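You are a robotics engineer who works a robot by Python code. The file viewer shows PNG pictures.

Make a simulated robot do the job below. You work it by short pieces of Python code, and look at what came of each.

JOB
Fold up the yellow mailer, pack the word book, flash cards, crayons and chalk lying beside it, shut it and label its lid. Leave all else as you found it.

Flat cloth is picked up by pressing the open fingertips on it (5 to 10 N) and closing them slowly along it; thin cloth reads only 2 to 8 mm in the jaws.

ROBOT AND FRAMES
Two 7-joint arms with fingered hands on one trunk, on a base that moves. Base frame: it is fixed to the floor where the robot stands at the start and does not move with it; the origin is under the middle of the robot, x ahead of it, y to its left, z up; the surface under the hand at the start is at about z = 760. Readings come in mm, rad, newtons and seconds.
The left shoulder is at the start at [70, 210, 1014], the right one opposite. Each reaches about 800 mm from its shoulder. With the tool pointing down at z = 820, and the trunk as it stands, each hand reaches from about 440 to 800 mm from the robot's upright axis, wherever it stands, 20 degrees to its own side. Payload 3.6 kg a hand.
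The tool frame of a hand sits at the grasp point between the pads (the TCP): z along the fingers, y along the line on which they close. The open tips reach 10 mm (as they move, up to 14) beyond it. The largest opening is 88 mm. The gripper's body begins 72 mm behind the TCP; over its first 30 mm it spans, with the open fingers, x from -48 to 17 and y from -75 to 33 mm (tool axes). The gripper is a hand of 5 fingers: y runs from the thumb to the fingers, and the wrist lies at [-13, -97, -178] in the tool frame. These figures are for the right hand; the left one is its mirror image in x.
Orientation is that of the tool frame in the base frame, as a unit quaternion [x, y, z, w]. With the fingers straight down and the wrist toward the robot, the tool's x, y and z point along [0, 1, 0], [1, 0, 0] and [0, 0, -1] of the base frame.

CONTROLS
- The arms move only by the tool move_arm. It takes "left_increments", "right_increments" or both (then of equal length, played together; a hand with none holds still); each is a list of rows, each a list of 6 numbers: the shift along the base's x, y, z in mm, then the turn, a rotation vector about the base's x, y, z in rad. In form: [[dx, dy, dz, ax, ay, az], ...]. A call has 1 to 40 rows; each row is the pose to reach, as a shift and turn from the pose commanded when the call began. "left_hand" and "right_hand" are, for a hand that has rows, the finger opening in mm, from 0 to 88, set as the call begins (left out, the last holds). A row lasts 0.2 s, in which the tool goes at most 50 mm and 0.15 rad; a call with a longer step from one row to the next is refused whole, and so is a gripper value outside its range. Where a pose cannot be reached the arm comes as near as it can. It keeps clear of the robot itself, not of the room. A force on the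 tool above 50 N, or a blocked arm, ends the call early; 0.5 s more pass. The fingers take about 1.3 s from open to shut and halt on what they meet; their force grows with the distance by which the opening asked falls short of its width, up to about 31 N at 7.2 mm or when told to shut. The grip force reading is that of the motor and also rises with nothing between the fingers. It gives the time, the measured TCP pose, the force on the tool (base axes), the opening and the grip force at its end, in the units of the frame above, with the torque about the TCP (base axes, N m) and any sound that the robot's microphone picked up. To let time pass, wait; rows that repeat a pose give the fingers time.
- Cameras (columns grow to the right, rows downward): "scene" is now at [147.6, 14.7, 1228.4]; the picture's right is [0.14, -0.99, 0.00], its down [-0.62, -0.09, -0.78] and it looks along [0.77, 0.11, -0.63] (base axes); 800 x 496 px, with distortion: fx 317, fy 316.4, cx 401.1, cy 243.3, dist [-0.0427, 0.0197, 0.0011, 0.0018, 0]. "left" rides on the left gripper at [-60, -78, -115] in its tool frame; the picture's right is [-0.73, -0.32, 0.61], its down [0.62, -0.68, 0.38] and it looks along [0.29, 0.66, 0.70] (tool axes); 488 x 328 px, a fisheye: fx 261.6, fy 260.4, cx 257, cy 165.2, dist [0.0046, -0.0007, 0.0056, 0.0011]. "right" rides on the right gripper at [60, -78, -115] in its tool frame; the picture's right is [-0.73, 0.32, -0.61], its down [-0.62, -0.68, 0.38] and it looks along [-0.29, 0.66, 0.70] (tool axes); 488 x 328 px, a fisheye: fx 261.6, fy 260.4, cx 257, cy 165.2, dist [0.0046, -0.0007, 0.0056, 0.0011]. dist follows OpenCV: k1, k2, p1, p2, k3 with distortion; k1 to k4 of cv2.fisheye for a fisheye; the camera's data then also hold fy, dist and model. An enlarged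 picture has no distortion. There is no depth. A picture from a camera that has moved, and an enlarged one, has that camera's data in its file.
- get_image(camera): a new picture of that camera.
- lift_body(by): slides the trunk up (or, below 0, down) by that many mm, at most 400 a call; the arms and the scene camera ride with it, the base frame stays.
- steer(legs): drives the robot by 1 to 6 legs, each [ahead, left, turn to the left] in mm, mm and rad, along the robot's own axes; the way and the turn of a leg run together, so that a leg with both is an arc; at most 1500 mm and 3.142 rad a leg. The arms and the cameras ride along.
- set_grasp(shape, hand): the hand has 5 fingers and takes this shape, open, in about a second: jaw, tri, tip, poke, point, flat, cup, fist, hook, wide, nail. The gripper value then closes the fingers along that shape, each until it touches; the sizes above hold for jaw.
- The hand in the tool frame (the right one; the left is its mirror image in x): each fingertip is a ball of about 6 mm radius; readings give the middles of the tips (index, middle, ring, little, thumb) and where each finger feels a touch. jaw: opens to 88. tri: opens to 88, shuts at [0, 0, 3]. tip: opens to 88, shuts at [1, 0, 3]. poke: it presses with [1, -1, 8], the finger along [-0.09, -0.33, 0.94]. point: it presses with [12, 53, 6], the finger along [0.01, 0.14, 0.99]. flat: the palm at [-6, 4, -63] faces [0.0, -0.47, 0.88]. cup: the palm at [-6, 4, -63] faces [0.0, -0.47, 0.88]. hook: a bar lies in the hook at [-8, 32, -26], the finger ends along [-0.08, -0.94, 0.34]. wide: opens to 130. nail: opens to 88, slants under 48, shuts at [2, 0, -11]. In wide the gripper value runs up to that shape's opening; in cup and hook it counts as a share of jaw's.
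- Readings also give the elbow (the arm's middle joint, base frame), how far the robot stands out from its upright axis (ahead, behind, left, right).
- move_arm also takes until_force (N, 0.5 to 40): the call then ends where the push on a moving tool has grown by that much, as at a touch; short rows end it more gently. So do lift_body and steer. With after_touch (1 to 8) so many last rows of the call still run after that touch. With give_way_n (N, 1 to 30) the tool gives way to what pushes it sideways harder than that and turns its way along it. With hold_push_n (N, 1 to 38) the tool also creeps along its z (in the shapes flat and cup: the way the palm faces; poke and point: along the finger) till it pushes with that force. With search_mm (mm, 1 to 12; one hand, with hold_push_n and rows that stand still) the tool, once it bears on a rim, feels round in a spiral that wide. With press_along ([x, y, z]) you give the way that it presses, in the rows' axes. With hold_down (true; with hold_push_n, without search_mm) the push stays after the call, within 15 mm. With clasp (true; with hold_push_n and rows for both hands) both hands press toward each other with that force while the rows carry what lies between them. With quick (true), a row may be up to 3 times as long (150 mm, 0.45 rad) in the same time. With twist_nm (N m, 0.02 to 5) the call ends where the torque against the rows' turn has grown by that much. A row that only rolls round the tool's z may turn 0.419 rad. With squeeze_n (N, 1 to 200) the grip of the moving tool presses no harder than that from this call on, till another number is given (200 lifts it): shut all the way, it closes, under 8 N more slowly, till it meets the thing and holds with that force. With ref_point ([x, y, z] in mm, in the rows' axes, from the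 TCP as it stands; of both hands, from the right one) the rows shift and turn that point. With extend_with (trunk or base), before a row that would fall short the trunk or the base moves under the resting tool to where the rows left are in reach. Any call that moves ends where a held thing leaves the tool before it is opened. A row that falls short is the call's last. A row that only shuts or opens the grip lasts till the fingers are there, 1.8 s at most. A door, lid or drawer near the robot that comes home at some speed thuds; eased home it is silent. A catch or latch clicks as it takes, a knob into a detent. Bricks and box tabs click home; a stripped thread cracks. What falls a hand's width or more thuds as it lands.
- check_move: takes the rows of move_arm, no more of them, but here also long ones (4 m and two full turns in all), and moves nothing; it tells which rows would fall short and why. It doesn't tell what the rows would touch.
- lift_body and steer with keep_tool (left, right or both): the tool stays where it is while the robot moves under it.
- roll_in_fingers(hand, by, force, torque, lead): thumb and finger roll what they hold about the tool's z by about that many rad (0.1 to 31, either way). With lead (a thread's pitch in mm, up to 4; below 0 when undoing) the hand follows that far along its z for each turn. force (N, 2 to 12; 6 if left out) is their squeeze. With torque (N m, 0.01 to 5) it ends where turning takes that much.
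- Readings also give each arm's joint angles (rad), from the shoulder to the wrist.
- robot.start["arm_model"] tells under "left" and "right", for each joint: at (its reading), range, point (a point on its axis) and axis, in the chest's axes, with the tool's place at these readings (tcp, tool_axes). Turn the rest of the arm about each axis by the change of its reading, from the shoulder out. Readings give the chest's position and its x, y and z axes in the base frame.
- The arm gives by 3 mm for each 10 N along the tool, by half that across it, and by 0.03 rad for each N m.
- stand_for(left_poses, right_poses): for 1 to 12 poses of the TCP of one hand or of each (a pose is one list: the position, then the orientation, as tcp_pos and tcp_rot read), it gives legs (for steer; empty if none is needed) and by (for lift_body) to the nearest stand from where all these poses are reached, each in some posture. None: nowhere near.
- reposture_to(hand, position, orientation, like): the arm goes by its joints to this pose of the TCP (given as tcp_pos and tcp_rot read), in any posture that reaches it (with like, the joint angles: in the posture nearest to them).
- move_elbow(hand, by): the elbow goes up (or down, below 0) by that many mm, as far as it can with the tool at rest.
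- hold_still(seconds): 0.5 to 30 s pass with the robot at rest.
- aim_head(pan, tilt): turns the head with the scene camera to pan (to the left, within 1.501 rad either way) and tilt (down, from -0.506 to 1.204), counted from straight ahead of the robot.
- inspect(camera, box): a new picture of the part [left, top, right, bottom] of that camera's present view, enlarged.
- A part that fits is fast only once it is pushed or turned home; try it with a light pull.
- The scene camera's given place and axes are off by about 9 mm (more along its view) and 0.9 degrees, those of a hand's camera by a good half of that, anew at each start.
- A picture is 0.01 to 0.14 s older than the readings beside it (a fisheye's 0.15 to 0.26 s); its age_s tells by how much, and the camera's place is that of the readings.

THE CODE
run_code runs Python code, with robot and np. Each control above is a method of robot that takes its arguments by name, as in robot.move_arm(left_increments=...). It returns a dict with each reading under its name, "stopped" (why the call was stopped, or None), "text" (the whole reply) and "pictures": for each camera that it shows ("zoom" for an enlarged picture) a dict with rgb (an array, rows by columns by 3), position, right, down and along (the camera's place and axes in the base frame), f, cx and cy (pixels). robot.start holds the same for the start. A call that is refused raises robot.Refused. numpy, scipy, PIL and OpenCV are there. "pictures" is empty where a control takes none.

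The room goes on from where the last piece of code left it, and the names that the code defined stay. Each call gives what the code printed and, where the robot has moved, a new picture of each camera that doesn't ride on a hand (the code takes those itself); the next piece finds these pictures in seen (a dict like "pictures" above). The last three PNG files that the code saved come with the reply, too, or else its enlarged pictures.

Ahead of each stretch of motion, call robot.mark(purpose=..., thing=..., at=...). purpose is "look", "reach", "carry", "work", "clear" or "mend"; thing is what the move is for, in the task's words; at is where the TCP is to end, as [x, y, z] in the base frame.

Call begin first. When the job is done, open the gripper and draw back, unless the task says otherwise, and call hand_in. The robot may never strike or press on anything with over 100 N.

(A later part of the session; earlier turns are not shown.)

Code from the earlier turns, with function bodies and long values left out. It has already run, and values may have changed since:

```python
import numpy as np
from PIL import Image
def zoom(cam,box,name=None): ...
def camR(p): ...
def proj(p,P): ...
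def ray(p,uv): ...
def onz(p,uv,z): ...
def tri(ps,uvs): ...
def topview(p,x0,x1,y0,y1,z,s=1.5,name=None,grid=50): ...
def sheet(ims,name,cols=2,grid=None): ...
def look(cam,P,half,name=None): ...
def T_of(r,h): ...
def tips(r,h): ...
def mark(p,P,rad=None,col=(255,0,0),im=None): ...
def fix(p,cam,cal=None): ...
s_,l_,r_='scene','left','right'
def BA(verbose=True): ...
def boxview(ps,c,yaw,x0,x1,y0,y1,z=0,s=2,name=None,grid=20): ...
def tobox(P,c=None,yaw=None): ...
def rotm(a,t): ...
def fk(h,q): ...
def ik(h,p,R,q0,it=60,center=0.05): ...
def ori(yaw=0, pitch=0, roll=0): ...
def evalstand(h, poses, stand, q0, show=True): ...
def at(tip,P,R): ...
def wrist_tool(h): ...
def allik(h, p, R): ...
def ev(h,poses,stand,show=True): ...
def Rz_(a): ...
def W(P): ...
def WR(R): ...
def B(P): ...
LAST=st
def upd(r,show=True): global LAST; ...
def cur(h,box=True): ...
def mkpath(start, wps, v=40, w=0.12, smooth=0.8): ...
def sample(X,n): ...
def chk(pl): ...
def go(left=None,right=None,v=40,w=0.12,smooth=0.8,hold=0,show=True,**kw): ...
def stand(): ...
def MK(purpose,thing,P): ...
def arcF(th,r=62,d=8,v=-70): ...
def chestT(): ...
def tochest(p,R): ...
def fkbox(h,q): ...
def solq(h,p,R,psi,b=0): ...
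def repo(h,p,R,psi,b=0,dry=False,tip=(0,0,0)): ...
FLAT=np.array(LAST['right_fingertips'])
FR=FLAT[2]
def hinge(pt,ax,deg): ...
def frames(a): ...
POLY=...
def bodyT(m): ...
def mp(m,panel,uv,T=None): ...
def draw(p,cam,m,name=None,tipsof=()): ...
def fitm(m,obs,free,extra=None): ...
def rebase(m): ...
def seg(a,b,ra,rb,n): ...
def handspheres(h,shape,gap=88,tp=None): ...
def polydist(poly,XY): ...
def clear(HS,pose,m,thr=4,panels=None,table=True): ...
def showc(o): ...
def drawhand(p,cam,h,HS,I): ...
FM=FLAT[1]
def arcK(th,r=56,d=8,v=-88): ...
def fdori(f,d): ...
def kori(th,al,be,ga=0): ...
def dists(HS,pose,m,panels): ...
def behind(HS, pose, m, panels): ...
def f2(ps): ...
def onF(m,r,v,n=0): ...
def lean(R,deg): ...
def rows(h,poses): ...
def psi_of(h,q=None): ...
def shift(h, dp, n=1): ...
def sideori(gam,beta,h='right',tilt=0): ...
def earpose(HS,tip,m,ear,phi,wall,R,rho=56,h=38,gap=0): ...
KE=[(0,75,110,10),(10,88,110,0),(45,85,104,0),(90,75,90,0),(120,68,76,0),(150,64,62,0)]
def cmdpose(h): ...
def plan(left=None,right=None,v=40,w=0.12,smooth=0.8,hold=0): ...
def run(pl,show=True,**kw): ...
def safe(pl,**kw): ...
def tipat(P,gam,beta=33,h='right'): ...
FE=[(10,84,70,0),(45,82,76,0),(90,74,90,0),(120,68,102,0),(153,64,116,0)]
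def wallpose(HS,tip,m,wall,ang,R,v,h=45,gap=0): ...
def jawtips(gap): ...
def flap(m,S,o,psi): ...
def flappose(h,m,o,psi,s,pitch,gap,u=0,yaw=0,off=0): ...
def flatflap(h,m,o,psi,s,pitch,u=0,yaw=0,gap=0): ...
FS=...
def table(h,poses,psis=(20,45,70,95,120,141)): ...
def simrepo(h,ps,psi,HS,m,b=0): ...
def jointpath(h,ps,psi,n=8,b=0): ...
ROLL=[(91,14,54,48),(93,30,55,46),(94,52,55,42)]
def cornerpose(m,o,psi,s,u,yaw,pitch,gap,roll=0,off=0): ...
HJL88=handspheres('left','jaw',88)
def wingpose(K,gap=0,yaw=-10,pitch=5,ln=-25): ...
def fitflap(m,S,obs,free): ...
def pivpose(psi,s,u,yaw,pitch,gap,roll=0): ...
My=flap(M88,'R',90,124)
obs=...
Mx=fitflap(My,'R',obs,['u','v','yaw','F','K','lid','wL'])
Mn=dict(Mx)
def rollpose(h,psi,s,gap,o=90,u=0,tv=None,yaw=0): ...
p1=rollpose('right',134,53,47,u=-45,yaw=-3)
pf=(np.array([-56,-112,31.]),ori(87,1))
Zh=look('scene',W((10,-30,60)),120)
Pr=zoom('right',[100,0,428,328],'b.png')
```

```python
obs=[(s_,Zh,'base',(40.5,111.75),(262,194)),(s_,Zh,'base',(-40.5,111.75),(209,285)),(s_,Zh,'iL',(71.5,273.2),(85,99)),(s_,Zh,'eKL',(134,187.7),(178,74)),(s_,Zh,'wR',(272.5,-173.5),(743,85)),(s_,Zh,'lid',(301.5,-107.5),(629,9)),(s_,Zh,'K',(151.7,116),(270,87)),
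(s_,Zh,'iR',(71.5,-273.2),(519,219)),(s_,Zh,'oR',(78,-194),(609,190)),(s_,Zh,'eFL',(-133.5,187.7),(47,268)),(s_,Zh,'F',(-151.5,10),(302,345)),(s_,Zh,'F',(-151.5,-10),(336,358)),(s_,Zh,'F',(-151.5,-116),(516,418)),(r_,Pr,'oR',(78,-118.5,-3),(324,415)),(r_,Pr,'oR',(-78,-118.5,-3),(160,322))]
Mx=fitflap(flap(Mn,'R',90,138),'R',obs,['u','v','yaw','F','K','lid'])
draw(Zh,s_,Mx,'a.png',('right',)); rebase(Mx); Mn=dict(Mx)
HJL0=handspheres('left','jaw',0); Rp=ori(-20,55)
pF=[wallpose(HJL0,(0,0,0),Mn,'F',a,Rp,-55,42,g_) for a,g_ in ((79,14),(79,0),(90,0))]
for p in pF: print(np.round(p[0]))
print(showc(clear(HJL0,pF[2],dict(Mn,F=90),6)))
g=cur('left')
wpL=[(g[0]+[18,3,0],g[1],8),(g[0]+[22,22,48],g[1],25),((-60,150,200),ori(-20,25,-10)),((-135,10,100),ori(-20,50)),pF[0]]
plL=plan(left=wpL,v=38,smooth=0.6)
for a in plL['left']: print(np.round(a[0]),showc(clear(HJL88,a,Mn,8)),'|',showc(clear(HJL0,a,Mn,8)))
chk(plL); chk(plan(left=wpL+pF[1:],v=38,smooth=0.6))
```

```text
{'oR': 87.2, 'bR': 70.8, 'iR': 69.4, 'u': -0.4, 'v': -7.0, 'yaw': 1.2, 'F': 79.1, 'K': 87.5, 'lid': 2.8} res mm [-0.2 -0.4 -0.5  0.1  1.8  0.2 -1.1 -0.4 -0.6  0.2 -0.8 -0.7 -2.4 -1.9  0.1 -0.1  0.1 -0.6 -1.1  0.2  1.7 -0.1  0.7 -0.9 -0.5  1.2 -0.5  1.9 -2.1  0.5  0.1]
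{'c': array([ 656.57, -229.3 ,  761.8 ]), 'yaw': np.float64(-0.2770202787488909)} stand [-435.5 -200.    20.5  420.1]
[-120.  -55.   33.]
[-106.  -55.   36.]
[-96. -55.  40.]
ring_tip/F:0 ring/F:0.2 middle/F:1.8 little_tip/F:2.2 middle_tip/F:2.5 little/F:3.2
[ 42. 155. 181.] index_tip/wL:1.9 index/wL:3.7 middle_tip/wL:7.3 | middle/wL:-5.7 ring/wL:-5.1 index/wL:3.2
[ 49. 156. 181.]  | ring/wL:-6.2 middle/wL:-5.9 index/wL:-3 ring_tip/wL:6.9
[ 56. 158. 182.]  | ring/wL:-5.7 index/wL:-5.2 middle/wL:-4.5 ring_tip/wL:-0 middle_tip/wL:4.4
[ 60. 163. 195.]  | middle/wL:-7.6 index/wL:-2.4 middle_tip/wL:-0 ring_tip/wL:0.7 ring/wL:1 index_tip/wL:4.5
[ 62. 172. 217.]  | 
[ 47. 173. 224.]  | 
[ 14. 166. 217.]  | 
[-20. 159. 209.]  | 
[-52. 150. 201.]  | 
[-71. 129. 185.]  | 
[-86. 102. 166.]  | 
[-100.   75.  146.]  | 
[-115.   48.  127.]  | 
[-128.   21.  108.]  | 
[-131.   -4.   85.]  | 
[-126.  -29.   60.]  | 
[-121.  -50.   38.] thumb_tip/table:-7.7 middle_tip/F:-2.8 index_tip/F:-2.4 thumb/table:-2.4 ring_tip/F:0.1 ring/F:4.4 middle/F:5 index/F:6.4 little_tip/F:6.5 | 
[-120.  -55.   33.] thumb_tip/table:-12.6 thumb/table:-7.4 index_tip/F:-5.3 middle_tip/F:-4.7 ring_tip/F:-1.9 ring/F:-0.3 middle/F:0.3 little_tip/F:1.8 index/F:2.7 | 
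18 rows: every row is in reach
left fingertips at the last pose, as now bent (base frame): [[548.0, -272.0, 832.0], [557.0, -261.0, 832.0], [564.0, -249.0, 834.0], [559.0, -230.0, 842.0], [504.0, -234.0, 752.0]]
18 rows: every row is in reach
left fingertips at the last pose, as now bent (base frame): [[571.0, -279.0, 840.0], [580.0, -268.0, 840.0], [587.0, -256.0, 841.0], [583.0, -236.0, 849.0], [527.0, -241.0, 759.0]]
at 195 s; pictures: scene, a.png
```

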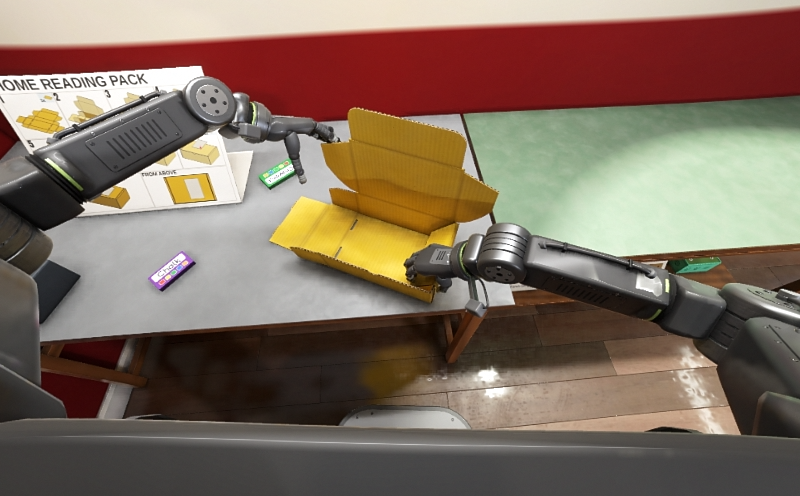

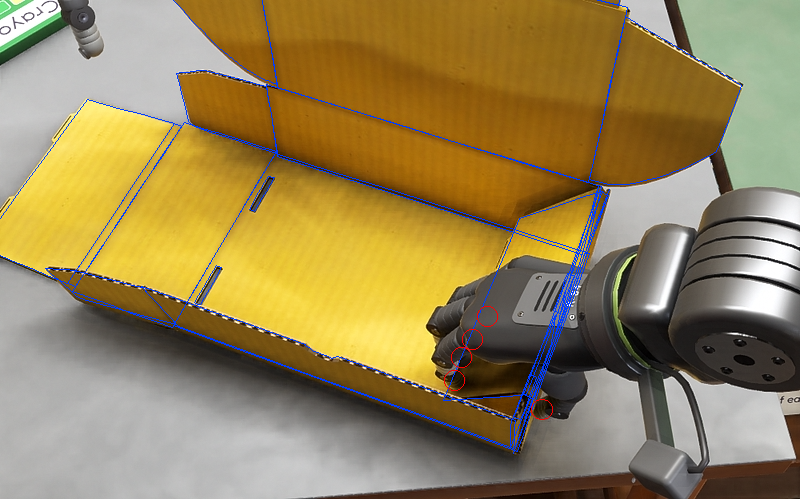

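```python
g=cur('left'); c=cmdpose('right')
MK('mend','lid of the mailer',g[0]+[22,22,48])
r=safe(plan(left=[(g[0]+[0.5,0,0],g[1],0.2),(g[0]+[18,3,0],g[1],8),(g[0]+[22,22,48],g[1],25)],right=[(c[0]+[0,7,0],c[1],3),(c[0]+[0,7.1,0],c[1],0.02)],v=30,smooth=0.5))
print(B(tips(LAST,'right')))
Zh=look('scene',W((10,-30,60)),120); draw(Zh,s_,Mn,'a.png',('left','right'))
Pl=look('left',W((0,-100,40)),70,'b.png')
```

```text
t 197.8 stopped: None base [180.1, -302.2, 0.078] chest z 1182.5
  L box [ 63.4 177.  227. ] ypr [-18.9   5.8 -25. ] F [-0.1 -1.3  0.1] gap 79.5 grip 0.0 q [1.328, 0.841, -1.326, 1.333, 1.983, -0.949, -0.229]
  R box [-58.8 -98.8  36.1] ypr [86.1  1.5 -0.2] F [-0.9 -1.3 10.4] gap 44.5 grip 4.7 q [0.728, 0.75, -1.314, 2.033, 0.82, -0.853, 0.098]
  > right_touch: [[5.8, 25.3, 5.9], [-12.0, 28.6, 8.8], [-22.8, 24.9, 2.6], -, [1.4, -22.6, 2.8]]
  > left joints allow a turn about the tool's z of: [0.698, -2.094]
  > right joints allow a turn about the tool's z of: [0.873, -3.491]
[[ -61.75  -70.79   33.33]
 [ -46.76  -70.04   34.13]
 [ -33.74  -71.5    36.26]
 [ -21.12  -75.47   47.13]
 [ -61.06 -126.37   32.45]]
at 198 s; pictures: scene, a.png, b.png
```

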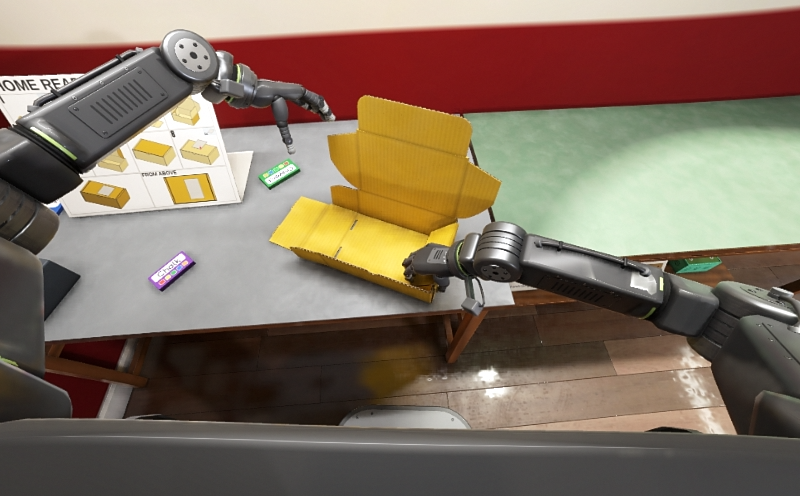

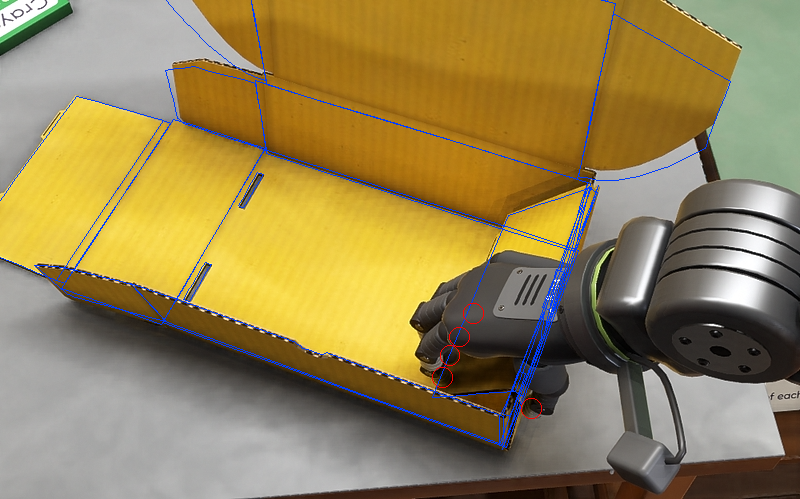

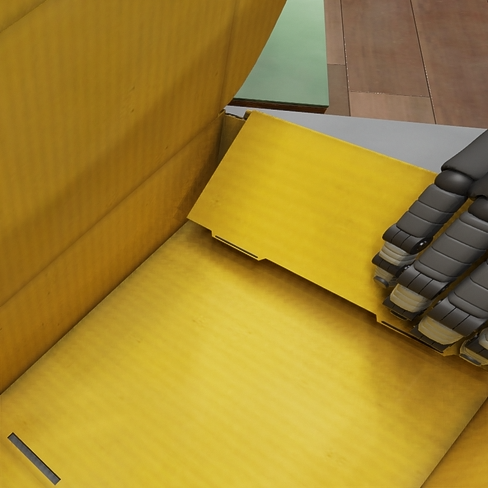

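```python
obs=[(s_,Zh,'base',(40.5,111.75),(251,191)),(s_,Zh,'base',(-40.5,111.75),(198,282)),(s_,Zh,'iL',(71.5,273.2),(76,97)),(s_,Zh,'eKL',(134,187.7),(173,64)),(s_,Zh,'wR',(272.5,-173.5),(742,47)),(s_,Zh,'K',(151.7,116),(266,75)),(s_,Zh,'K',(151.7,-116),(594,171)),
(s_,Zh,'iR',(71.5,-273.2),(508,214)),(s_,Zh,'eFL',(-133.5,187.7),(35,265)),(s_,Zh,'F',(-151.5,10),(292,342)),(s_,Zh,'F',(-151.5,-10),(326,354)),(s_,Zh,'F',(-151.5,-116),(505,414)),(l_,Pl,'iR',(71.5,-273.2),(186,217)),(l_,Pl,'iR',(74,-200.5,-3),(252,112)),(l_,Pl,'base',(40.5,111.75),(34,459)),(l_,Pl,'K',(151.7,-116),(223,112))]
Mx=fitm(dict(Mn,K=80),obs,['u','v','yaw','F','K','lid','oR','bR','iR'])
draw(Pl,l_,Mx,'a.png'); print(mp(Mx,'iR',[(0,-200.5),(0,-273.2)]),mp(Mx,'oR',[(0,-194)]))
Zc=look('scene',W((-80,-115,60)),35,'b.png'); Zd=look('left',W((75,-115,70)),25,'c.png')
```

```text
{'u': -2.1, 'v': -0.7, 'yaw': -0.2, 'F': 80.8, 'K': 78.9, 'lid': 1.9, 'oR': 89.6, 'bR': 22.0, 'iR': 114.7} res mm [-0.1  1.  -0.7  1.4  0.7  0.4 -0.7  0.1  0.5  0.2 -1.9 -1.7  1.3  2.1  0.   0.3 -0.2 -0.2  1.5 -0.4  0.4 -0.6 -0.3  1.8 -0.6  0.2  0.3 -0.3 -2.3 -0.2 -1.
 -0.2]
[[  -2.57 -118.38   79.  ]
 [  -2.39  -68.17   26.44]] [[  -2.57 -118.2    74.01]]
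at 201 s; pictures: a.png, b.png, c.png
```

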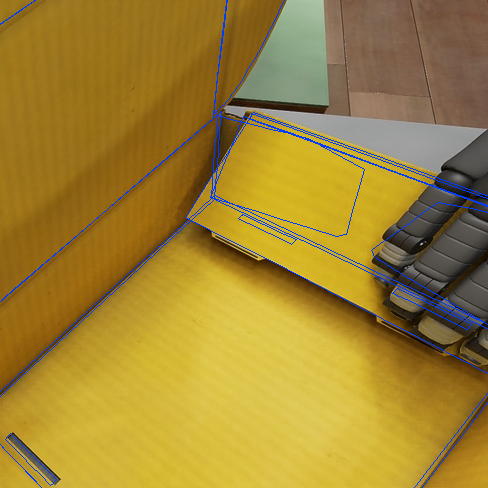

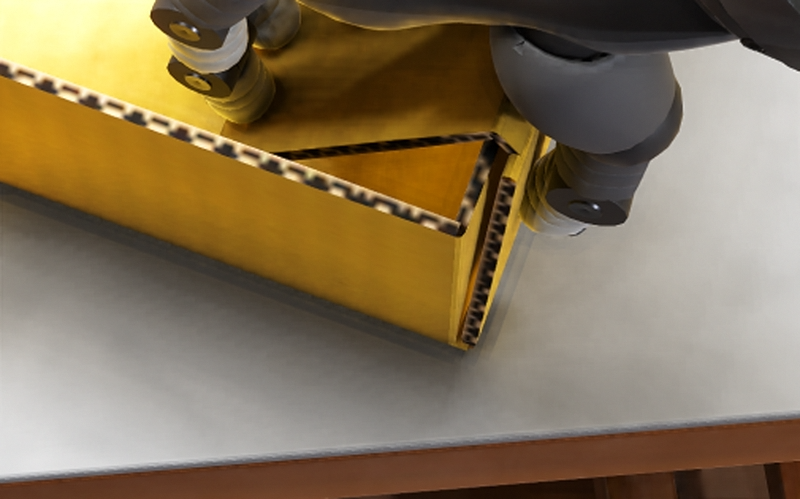

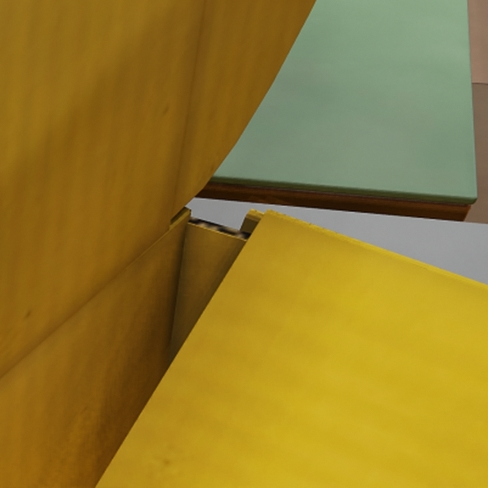

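```python
import time, types
from PIL import Image
ps_=robot.get_image(camera='scene')['pictures']['scene']
pl_=robot.get_image(camera='left')['pictures']['left']
pr_=robot.get_image(camera='right')['pictures']['right']
Image.fromarray(ps_['rgb']).resize((1600,992),Image.LANCZOS).save('a1.png')
Image.fromarray(pl_['rgb']).resize((1220,820),Image.LANCZOS).save('a2.png')
Image.fromarray(pr_['rgb']).resize((1220,820),Image.LANCZOS).save('a3.png')
print(s_,l_,r_)
import dis
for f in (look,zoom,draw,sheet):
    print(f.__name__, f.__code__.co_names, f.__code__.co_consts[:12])
```

```text
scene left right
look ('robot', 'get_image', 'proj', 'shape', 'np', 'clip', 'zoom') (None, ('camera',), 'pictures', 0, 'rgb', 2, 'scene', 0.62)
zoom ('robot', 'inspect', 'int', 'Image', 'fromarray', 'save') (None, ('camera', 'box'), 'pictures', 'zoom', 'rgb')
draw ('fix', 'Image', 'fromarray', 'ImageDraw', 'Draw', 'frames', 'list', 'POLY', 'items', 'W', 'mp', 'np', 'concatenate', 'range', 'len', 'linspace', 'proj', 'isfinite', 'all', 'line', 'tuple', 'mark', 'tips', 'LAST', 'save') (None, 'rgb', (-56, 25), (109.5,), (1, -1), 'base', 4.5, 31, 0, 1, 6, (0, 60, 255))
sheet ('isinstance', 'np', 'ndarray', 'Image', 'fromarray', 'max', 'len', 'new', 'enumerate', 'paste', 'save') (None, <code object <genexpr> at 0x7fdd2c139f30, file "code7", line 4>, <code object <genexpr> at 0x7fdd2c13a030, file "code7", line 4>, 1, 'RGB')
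at 203 s; pictures: a1.png, a2.png, a3.png
```

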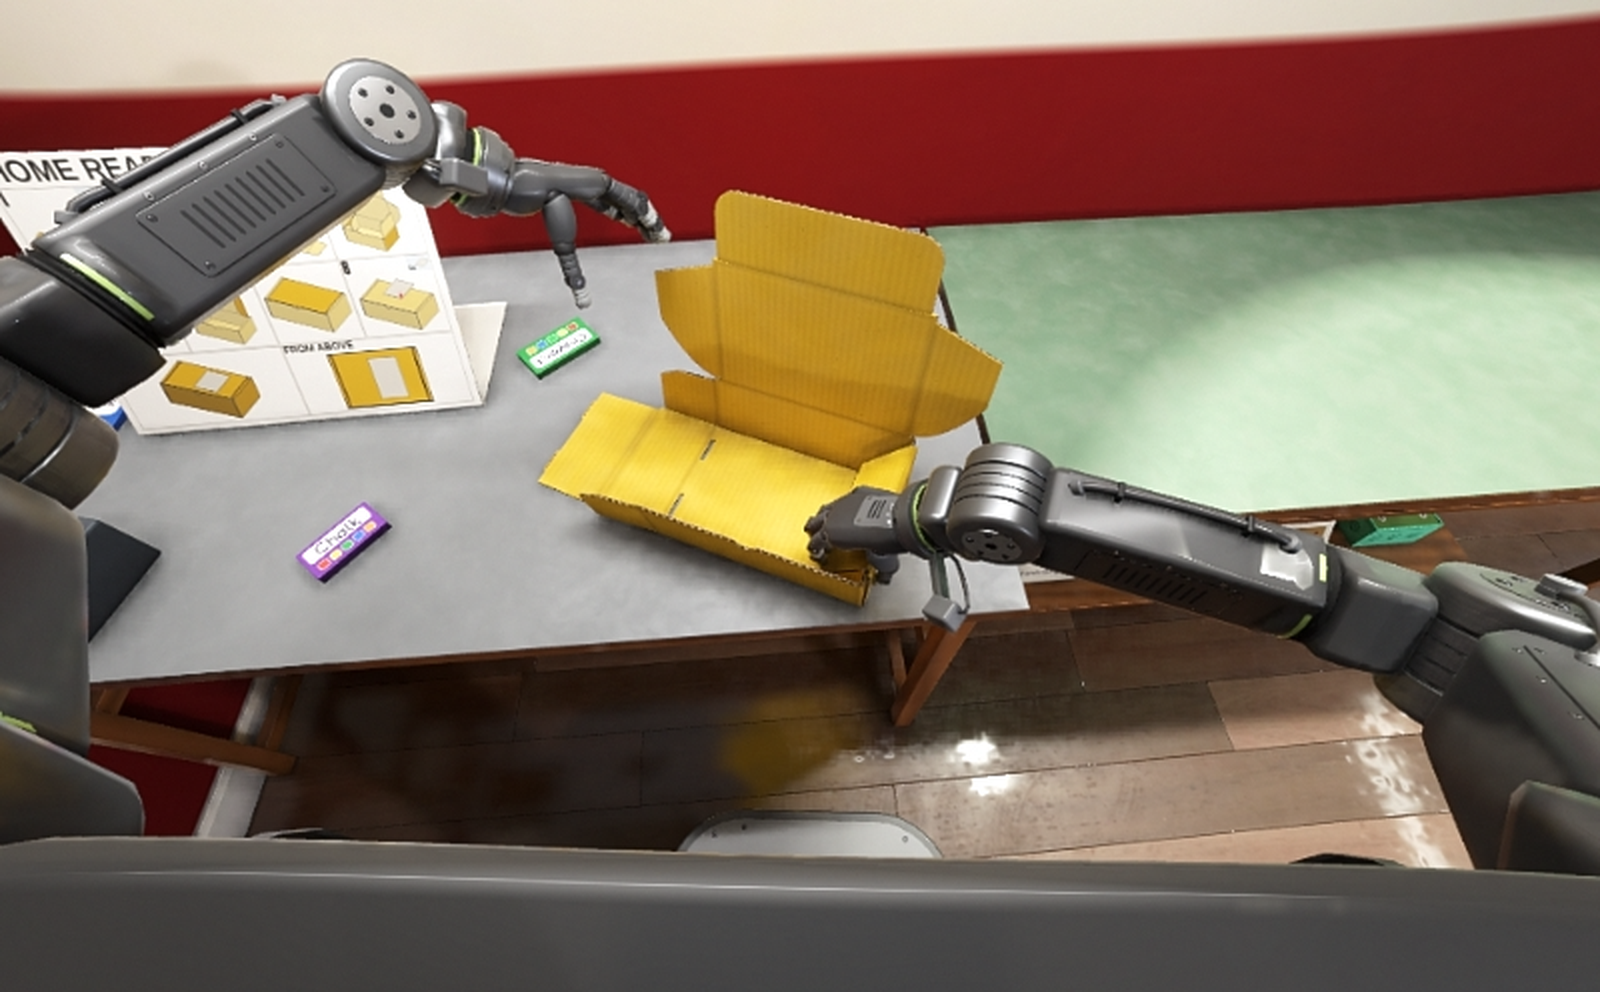

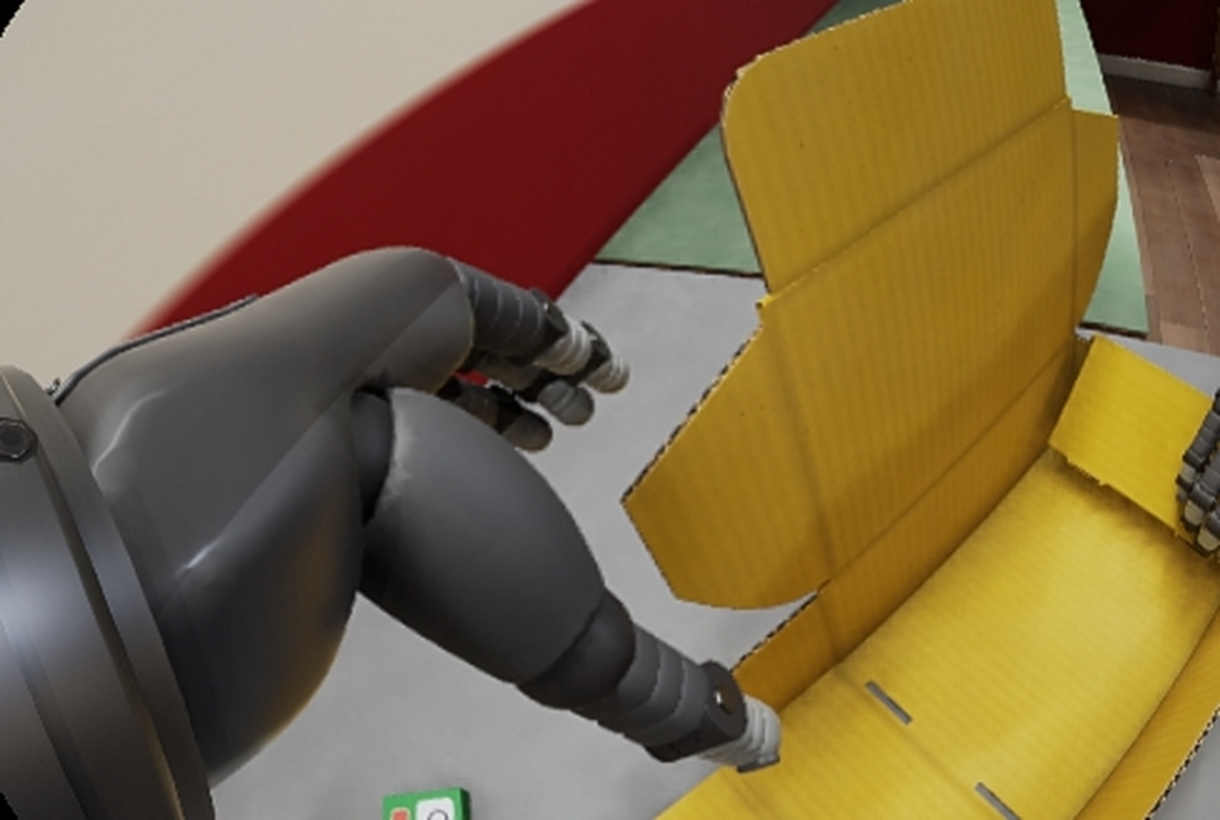

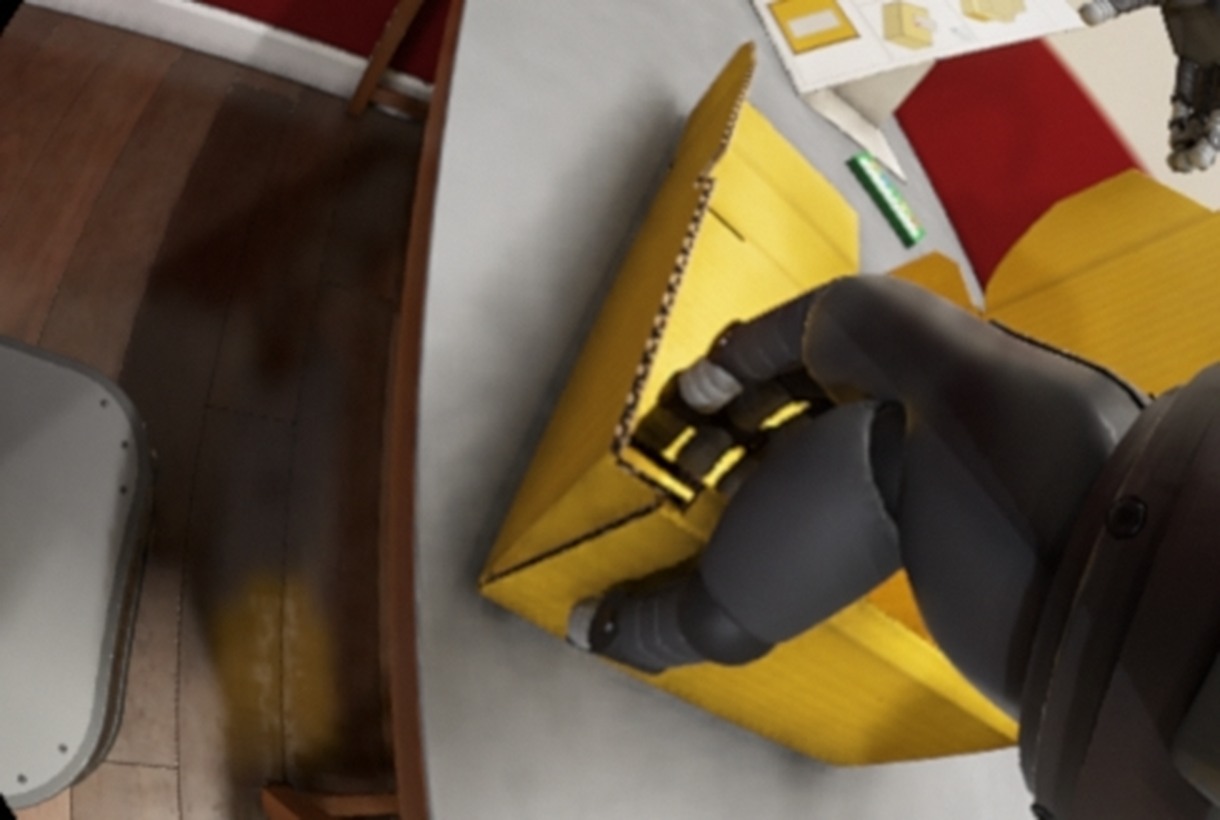

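```python
np.set_printoptions(precision=1,suppress=True,linewidth=170)
for k,v in POLY.items(): print(k,np.array(v).round(1).tolist())
print('FLAT',FLAT); print('FM',FM,'FR',FR)
print('stand',stand())
for g in (0,45,90): print('sideori',g,'\n',np.round(sideori(g,33,'left'),2).tolist(), np.round(sideori(g,33,'right'),2).tolist())
print(np.round(ori(0,0,0),2).tolist(),np.round(ori(30,0,0),2).tolist(),np.round(ori(0,30,0),2).tolist(),np.round(ori(0,0,30),2).tolist(), np.round(lean(ori(0,0,0),30),2).tolist())
def brief(f):
    out=[]
    for i in dis.get_instructions(f):
        if i.opname in('RESUME','PRECALL','PUSH_NULL','CACHE','COPY_FREE_VARS','MAKE_CELL'): continue
        o=i.opname
        if o.startswith('LOAD'): out.append(str(i.argrepr).replace('NULL + ','').replace('NULL|self + ','.'))
        elif o.startswith('STORE'): out.append('=>'+str(i.argrepr)+';')
        elif o=='BINARY_OP': out.append(i.argrepr)
        elif o=='CALL': out.append('call%d'%i.arg)
        else: out.append(o.lower().replace('binary_','').replace('build_','')+(str(i.arg) if i.arg is not None else ''))
    return ' '.join(out)
for f in (earpose,sideori,tipat,ev,clear,handspheres,rollpose,flappose,flatflap): print('##',f.__name__,brief(f),'\n')
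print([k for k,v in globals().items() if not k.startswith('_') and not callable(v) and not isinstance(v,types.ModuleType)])
```

```text
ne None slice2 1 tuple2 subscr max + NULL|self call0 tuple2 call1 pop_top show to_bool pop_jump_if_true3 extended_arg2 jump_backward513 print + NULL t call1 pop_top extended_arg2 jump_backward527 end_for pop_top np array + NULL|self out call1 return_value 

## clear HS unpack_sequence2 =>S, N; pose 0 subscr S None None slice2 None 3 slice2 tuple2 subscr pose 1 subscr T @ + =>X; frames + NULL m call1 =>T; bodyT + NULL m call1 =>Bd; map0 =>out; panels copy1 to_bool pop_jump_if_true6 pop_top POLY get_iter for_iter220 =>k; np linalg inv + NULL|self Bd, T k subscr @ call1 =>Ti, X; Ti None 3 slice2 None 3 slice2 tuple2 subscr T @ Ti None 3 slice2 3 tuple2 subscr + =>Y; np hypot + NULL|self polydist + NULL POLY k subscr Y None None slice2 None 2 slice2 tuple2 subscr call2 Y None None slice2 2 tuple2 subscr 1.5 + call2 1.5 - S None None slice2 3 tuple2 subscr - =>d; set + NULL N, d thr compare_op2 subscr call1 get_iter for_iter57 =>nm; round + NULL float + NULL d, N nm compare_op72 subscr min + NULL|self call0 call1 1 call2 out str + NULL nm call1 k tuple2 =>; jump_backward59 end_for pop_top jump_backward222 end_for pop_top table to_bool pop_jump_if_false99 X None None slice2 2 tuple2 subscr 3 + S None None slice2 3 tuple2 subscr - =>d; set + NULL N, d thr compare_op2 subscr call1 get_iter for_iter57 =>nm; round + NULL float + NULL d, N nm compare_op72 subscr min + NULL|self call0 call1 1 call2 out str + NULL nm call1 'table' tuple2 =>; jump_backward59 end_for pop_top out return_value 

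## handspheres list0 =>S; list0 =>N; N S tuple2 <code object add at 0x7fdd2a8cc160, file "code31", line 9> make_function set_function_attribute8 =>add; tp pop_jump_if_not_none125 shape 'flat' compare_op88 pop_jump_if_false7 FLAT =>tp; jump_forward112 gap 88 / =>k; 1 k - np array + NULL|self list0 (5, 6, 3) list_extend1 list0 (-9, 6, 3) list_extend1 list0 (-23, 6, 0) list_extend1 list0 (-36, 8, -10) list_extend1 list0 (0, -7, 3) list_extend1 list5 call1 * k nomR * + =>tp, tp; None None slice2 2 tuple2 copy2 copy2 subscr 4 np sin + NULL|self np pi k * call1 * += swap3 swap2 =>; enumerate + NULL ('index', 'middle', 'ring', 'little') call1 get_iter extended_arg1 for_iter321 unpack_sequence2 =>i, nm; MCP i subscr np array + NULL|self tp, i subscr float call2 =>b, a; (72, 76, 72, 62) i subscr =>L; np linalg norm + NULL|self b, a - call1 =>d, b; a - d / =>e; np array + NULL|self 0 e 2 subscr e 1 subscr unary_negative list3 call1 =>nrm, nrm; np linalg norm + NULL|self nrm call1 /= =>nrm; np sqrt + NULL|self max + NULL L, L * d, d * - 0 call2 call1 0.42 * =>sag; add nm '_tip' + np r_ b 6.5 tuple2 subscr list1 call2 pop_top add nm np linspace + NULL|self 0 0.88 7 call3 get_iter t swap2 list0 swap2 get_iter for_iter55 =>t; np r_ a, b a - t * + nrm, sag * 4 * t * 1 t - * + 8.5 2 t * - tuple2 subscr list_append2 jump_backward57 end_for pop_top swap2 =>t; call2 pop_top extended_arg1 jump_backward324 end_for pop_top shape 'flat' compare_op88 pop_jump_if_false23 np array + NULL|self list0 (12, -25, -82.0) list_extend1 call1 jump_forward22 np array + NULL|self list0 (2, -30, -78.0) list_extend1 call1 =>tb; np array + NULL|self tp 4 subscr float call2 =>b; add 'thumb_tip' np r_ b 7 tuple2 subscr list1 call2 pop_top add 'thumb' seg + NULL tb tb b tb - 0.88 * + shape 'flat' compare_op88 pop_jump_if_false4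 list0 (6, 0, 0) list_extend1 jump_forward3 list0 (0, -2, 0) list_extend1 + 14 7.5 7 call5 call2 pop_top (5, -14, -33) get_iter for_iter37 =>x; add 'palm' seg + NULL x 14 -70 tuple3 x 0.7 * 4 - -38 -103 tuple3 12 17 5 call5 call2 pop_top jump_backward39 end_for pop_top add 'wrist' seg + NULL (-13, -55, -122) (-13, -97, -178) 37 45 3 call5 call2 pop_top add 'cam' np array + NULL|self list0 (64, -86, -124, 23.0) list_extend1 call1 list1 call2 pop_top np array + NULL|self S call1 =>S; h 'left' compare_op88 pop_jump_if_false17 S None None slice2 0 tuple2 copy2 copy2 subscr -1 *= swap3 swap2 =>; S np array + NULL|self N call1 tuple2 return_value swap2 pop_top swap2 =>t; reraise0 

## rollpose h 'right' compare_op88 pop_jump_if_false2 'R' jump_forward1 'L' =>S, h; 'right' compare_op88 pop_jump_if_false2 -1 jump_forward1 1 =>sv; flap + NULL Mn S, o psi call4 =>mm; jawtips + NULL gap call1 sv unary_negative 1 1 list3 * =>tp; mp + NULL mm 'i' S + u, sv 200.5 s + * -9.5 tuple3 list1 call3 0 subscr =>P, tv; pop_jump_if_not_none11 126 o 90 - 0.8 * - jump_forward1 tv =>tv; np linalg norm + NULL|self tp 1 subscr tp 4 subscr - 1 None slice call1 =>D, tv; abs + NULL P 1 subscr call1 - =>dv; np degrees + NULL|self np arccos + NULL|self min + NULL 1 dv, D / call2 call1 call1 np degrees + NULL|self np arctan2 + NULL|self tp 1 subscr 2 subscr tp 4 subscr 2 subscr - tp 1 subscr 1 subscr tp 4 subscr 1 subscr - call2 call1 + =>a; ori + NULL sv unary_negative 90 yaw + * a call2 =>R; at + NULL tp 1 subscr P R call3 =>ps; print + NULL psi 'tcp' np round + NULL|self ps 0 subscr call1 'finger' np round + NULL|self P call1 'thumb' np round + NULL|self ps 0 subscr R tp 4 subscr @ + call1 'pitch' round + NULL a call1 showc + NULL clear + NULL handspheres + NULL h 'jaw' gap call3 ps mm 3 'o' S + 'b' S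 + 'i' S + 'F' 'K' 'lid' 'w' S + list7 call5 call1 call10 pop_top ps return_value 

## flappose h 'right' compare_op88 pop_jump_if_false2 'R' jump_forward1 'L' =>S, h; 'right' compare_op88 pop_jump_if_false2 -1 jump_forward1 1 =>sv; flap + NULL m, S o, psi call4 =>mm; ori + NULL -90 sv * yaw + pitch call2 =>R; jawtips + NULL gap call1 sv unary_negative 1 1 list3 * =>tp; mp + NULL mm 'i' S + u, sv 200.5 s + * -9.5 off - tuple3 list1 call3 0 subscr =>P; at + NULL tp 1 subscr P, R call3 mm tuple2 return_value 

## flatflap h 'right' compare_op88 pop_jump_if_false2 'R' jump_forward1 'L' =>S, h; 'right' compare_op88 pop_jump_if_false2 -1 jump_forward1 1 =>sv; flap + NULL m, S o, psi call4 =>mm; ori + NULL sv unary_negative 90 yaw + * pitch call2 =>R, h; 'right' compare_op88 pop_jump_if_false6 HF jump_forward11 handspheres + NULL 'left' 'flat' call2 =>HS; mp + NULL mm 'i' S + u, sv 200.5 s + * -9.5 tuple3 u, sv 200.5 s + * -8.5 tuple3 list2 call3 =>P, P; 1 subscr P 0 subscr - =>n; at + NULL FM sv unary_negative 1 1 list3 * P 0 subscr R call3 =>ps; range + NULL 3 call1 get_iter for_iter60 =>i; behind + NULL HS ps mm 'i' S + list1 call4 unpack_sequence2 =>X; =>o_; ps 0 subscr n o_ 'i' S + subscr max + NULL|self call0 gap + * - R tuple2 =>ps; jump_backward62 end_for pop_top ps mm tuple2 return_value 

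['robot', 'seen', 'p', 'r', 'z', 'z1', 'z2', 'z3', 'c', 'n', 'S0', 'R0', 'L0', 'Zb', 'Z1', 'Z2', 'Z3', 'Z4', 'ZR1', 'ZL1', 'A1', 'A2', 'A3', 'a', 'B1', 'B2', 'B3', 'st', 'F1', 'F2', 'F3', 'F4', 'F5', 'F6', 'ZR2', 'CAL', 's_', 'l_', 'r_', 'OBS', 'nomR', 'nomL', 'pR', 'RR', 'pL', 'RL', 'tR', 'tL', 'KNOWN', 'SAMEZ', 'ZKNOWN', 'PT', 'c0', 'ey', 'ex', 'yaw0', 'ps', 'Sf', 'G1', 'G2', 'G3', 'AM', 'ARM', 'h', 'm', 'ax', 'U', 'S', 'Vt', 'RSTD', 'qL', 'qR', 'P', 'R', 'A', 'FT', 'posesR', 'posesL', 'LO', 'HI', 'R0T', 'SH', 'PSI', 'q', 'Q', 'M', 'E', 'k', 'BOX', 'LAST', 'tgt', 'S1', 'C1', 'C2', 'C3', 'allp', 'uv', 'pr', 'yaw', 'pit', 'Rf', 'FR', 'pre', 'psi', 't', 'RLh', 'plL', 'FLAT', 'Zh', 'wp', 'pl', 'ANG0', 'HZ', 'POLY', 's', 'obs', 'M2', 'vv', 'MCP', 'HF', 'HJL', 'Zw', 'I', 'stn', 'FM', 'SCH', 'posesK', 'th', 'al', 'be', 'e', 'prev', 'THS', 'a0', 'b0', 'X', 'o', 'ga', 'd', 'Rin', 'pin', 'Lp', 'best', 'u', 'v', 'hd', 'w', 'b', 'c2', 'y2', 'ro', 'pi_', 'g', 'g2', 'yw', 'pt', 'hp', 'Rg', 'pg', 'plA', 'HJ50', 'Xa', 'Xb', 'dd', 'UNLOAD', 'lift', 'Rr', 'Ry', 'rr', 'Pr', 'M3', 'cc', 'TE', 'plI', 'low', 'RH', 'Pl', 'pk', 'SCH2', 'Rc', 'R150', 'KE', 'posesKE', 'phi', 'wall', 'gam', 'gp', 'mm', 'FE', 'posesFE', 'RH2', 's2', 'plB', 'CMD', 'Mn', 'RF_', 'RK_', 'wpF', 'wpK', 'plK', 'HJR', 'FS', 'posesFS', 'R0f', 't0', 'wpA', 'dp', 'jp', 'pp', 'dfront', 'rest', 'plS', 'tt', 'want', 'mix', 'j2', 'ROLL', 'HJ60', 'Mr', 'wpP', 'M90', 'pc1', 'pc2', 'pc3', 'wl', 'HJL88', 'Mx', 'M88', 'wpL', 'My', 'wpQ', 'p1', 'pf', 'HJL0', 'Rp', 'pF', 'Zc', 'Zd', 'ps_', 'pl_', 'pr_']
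at 203 s; pictures: none, as the robot has not moved
```

```python
for k,v in POLY.items(): print(k,np.array(v).round(1).tolist())
print('FLAT',np.round(FLAT).tolist()); print('FM',FM,'FR',FR)
print('stand',stand())
for g in (0,90): print('sideori',g,np.round(sideori(g,33,'left'),2).tolist(), np.round(sideori(g,33,'right'),2).tolist())
print(np.round(ori(0,0,0),2).tolist(),np.round(ori(30,0,0),2).tolist(),np.round(ori(0,30,0),2).tolist(),np.round(ori(0,0,30),2).tolist(), np.round(lean(ori(0,0,0),30),2).tolist())
print('KE',KE);print('FE',FE);print('FS',FS);print('ROLL',ROLL)
for f in (earpose,sideori,ev): print('##',f.__name__,brief(f),'\n')
```

```text
base [[-76.5, -118.5], [76.5, -118.5], [76.5, 118.5], [-76.5, 118.5]]
F [[-76.5, -116.0], [-151.5, -116.0], [-151.5, -10.0], [-143.0, -6.0], [-143.0, 6.0], [-151.5, 10.0], [-151.5, 116.0], [-76.5, 116.0]]
K [[76.5, -116.0], [151.7, -116.0], [151.7, 116.0], [76.5, 116.0]]
lid [[151.7, -107.5], [301.5, -107.5], [301.5, 107.5], [151.7, 107.5]]
tuck [[301.5, -103.0], [350.0, -103.0], [365.0, -97.0], [371.5, -83.0], [371.5, 83.0], [365.0, 97.0], [350.0, 103.0], [301.5, 103.0]]
eFL [[-79.5, 116.0], [-79.5, 184.0], [-83.0, 187.7], [-133.5, 187.7], [-146.5, 163.0], [-149.5, 116.0]]
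eKL [[80.0, 116.0], [80.0, 184.0], [84.0, 187.7], [134.0, 187.7], [146.7, 163.0], [149.5, 116.0]]
wL [[155.0, 107.5], [157.0, 120.0], [163.0, 131.0], [177.0, 146.0], [196.0, 161.0], [217.0, 173.5], [272.5, 173.5], [295.0, 107.5]]
oL [[-78.0, 118.5], [-78.0, 194.0], [78.0, 194.0], [78.0, 118.5]]
bL [[-74.0, 194.0], [-74.0, 200.5], [74.0, 200.5], [74.0, 194.0]]
iL [[-74.0, 200.5], [-71.0, 273.2], [71.5, 273.2], [74.0, 200.5]]
eFR [[-79.5, -116.0], [-79.5, -184.0], [-83.0, -187.7], [-133.5, -187.7], [-146.5, -163.0], [-149.5, -116.0]]
eKR [[80.0, -116.0], [80.0, -184.0], [84.0, -187.7], [134.0, -187.7], [146.7, -163.0], [149.5, -116.0]]
wR [[155.0, -107.5], [157.0, -120.0], [163.0, -131.0], [177.0, -146.0], [196.0, -161.0], [217.0, -173.5], [272.5, -173.5], [295.0, -107.5]]
oR [[-78.0, -118.5], [-78.0, -194.0], [78.0, -194.0], [78.0, -118.5]]
bR [[-74.0, -194.0], [-74.0, -200.5], [74.0, -200.5], [74.0, -194.0]]
iR [[-74.0, -200.5], [-71.0, -273.2], [71.5, -273.2], [74.0, -200.5]]
FLAT [[9.0, 81.0, -21.0], [-10.0, 89.0, -16.0], [-28.0, 82.0, -20.0], [-46.0, 64.0, -30.0], [33.0, 48.0, -40.0]]
FM [ -9.8  89.4 -15.5] FR [-28.   82.5 -20. ]
stand (np.float64(-434.5336460086597), np.float64(-201.11342413628213), np.float64(20.512495450240408), np.float64(420.6995829314418))
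sideori 0 [[0.54, 0.74, 0.39], [0.0, -0.47, 0.88], [0.84, -0.48, -0.26]] [[-0.54, 0.74, 0.39], [0.0, 0.47, -0.88], [-0.84, -0.48, -0.26]]
sideori 90 [[0.0, -0.47, 0.88], [-0.54, -0.74, -0.39], [0.84, -0.48, -0.26]] [[-0.0, -0.47, 0.88], [-0.54, 0.74, 0.39], [-0.84, -0.48, -0.26]]
[[0.0, 1.0, 0.0], [1.0, 0.0, 0.0], [0.0, 0.0, -1.0]] [[-0.5, 0.87, 0.0], [0.87, 0.5, 0.0], [0.0, 0.0, -1.0]] [[0.0, 0.87, 0.5], [1.0, 0.0, 0.0], [0.0, 0.5, -0.87]] [[0.0, 1.0, 0.0], [0.87, 0.0, 0.5], [0.5, 0.0, -0.87]] [[0.0, 1.0, 0.0], [0.87, 0.0, 0.5], [0.5, 0.0, -0.87]]
KE [(0, 75, 110, 10), (10, 88, 110, 0), (45, 85, 104, 0), (90, 75, 90, 0), (120, 68, 76, 0), (150, 64, 62, 0)]
FE [(10, 84, 70, 0), (45, 82, 76, 0), (90, 74, 90, 0), (120, 68, 102, 0), (153, 64, 116, 0)]
FS [(0, 0, 54, 12, -42, -22, 7), (6, 3, 54, 12, -42, -22, 0), (20, 10, 55, 12, -38, -18, 0), (40, 12, 56, 10, -25, -10, 0), (60, 12, 57, 6, -12, -4, 0), (80, 12, 58, 2, -2, 0, 0), (91, 14, 58, 0, 0, 0, 0)]
ROLL [(91, 14, 54, 48), (93, 30, 55, 46), (94, 52, 55, 42)]
## earpose dict + NULL m call1 =>mm, phi; mm, ear =>; wall, mm ear 1 subscr =>; ear 1 subscr 'K' compare_op88 pop_jump_if_false2 1 jump_forward1 -1 =>su, ear; 2 subscr 'L' compare_op88 pop_jump_if_false2 1 jump_forward1 -1 =>sv; mp + NULL mm, ear su 76.5 h + * sv 115.5 rho + * -9.5 tuple3 su 76.5 h + * sv 115.5 rho + * -8.5 tuple3 list2 call3 =>P, P; 1 subscr P 0 subscr - =>n; at + NULL tip, P 0 subscr R call3 =>ps; range + NULL 3 call1 get_iter for_iter52 =>i; behind + NULL HS, ps mm, ear list1 call4 unpack_sequence2 =>X; =>o; ps 0 subscr n o ear subscr max + NULL|self call0 gap + * - R tuple2 =>ps; jump_backward54 end_for pop_top ps, mm tuple2 return_value 

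## sideori np radians + NULL|self gam, beta list2 call1 unpack_sequence2 =>g, b; np array + NULL|self np cos + NULL|self g call1 np cos + NULL|self b call1 * np sin + NULL|self g call1 np cos + NULL|self b call1 * np sin + NULL|self b call1 unary_negative list3 call1 =>f; np array + NULL|self np sin + NULL|self g call1 unary_negative np cos + NULL|self g call1 0 list3 call1 =>d; rotm + NULL f np radians + NULL|self tilt call1 call2 fdori + NULL f, d call2 @ =>R; h 'left' compare_op88 pop_jump_if_false50 np diag + NULL|self list0 (1, -1, 1.0) list_extend1 call1 R @ np diag + NULL|self list0 (-1, 1, 1.0) list_extend1 call1 @ =>R; R return_value 

## ev Rot from_euler + NULL|self 'z' stand 2 subscr True ('degrees',) call_kw3 as_matrix + NULL|self call0 =>Rz; np array + NULL|self stand 0 subscr stand 1 subscr stand 3 subscr list3 call1 =>o; list0 =>out; poses get_iter extended_arg2 for_iter524 unpack_sequence2 =>p, R; allik + NULL h, Rz T np array + NULL|self p call1 o - @ Rz T R @ call3 =>r; r pop_jump_if_not_none58 out append + NULL|self (-1, -1) call1 pop_top show to_bool pop_jump_if_false32 print + NULL '   ' np round + NULL|self p call1 'out of reach' call3 pop_top jump_backward127 r unpack_sequence3 =>Q, M; =>E, E; None None slice2 2 tuple2 subscr stand 3 subscr + 90 compare_op132 E None None slice2 1 tuple2 subscr h 'left' compare_op88 pop_jump_if_false2 1 jump_forward1 -1 * 190 compare_op132 & np abs + NULL|self PSI call1 2.3 compare_op2 & =>ok; np where + NULL|self ok None None slice2 None tuple2 subscr M -1 call3 =>M; '    %s' np round + NULL|self p call1 % =>t; (0, 1) get_iter for_iter180 =>b; M None None slice2 b tuple2 subscr argmax + NULL|self call0 =>k; PSI M None None slice2 b tuple2 subscr 0.02 compare_op132 subscr =>g; t ' | %s m%.2f psi %d [%s]' '-+' b subscr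 M k b tuple2 subscr np degrees + NULL|self PSI k subscr call1 len + NULL g call1 to_bool pop_jump_if_false73 '%d..%d' np degrees + NULL|self g min + NULL|self call0 call1 np degrees + NULL|self g max + NULL|self call0 call1 tuple2 % jump_forward1 '' tuple4 % += =>t; jump_backward182 end_for pop_top out append + NULL|self M None None slice2 0 tuple2 subscr max + NULL|self call0 M None None slice2 1 tuple2 subscr max + NULL|self call0 tuple2 call1 pop_top show to_bool pop_jump_if_true3 extended_arg2 jump_backward513 print + NULL t call1 pop_top extended_arg2 jump_backward527 end_for pop_top np array + NULL|self out call1 return_value
at 203 s; pictures: none, as the robot has not moved
```

```python
import io, contextlib
HFL=handspheres('left','flat'); FML=FM*[-1,1,1]; FRL=FR*[-1,1,1]
Ml=dict(Mx,u=0,v=0,yaw=0,oR=58,bR=8,iR=75,eFL=0,eKL=0,wL=0)
def lears(m):
    pk=[earpose(HFL,FML,m,'eKL',phi,wall,sideori(gam,33,'left'),53,33,gp)[0] for phi,wall,gam,gp in KE]
    pf=[earpose(HFL,FML,m,'eFL',phi,wall,sideori(gam,33,'left'),53,33,gp)[0] for phi,wall,gam,gp in FE]
    return pk,pf
pk,pf=lears(Ml)
pressL=at(FML,(-8,95,62),ori(-90,-3,0))
Lkeys=[pk[0],pk[3],pk[5],pf[0],pf[4],pressL,(np.array([0,112,45.]),ori(-90,0,0)),(np.array([0,150,130.]),ori(-90,10,0))]
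Rkeys=[(np.array([10,-112,45.]),ori(90,0,0)),(np.array([10,-135,95.]),ori(90,20,0)),(np.array([10,-150,90.]),ori(90,35,0)),(np.array([0,-10,5.]),ori(20,0,0))]
t0=time.time()
for hd in (-17,-8,0):
  for u in (-400,-460):
    for v in (-30,40,110):
        st=(u,v,hd,420)
        a=ev('left',Lkeys,st,False); b=ev('right',Rkeys,st,False)
        print(st,'L',np.round(a[:,0]*100).astype(int),'R',np.round(b[:,0]*100).astype(int),'R+',np.round(b[:,1]*100).astype(int))
print(time.time()-t0)
```

```text
(-400, -30, -17, 420) L [33 28 30 -2 37 42 43 38] R [70 61 43 38] R+ [70 71 57 15]
(-400, 40, -17, 420) L [32 49 26  5 32 35 41 30] R [65 48 29 46] R+ [65 60 39 11]
(-400, 110, -17, 420) L [26 43 29 11 41 33 45 28] R [60 35 13 54] R+ [60 45 18  9]
(-460, -30, -17, 420) L [19 24 46  0 32 62 65 60] R [62 49 30 43] R+ [62 60 39 20]
(-460, 40, -17, 420) L [34 44 42 27 27 55 63 53] R [59 38 16 57] R+ [59 47 21 25]
(-460, 110, -17, 420) L [29 62 45 19 27 54 67 51] R [50 24 -3 64] R+ [53 30 -2 24]
(-400, -30, -8, 420) L [32 21 36  0 33 49 53 46] R [74 66 48 36] R+ [67 76 64 16]
(-400, 40, -8, 420) L [31 52 34 20 26 44 52 40] R [69 53 33 40] R+ [69 66 46  3]
(-400, 110, -8, 420) L [26 51 38 13 34 44 57 40] R [65 40 17 49] R+ [65 50 25  1]
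(-460, -30, -8, 420) L [12 21 53 16 32 66 73 58] R [69 56 38 49] R+ [69 67 50 26]
(-460, 40, -8, 420) L [32 35 52 30 24 66 75 64] R [64 43 24 52] R+ [64 55 31 16]
(-460, 110, -8, 420) L [29 72 55 24 27 66 79 64] R [58 30  6 61] R+ [58 39 10 15]
(-400, -30, 0, 420) L [28 21 43 25 30 58 63 55] R [67 66 50 30] R+ [58 66 68 12]
(-400, 40, 0, 420) L [30 45 42 22 25 54 63 51] R [67 57 35 34] R+ [67 69 49 -3]
(-400, 110, 0, 420) L [26 61 47 17 29 54 69 51] R [67 42 21 40] R+ [67 52 28 -6]
(-460, -30, 0, 420) L [-100   22   62   45   28   64   70   56] R [73 60 42 44] R+ [73 73 56 20]
(-460, 40, 0, 420) L [22 33 61 34 23 70 74 68] R [68 47 28 48] R+ [68 60 37  8]
(-460, 110, 0, 420) L [31 56 66 30 23 72 75 76] R [62 34 11 57] R+ [62 44 16  8]
0.8016481399536133
at 203 s; pictures: none, as the robot has not moved
```

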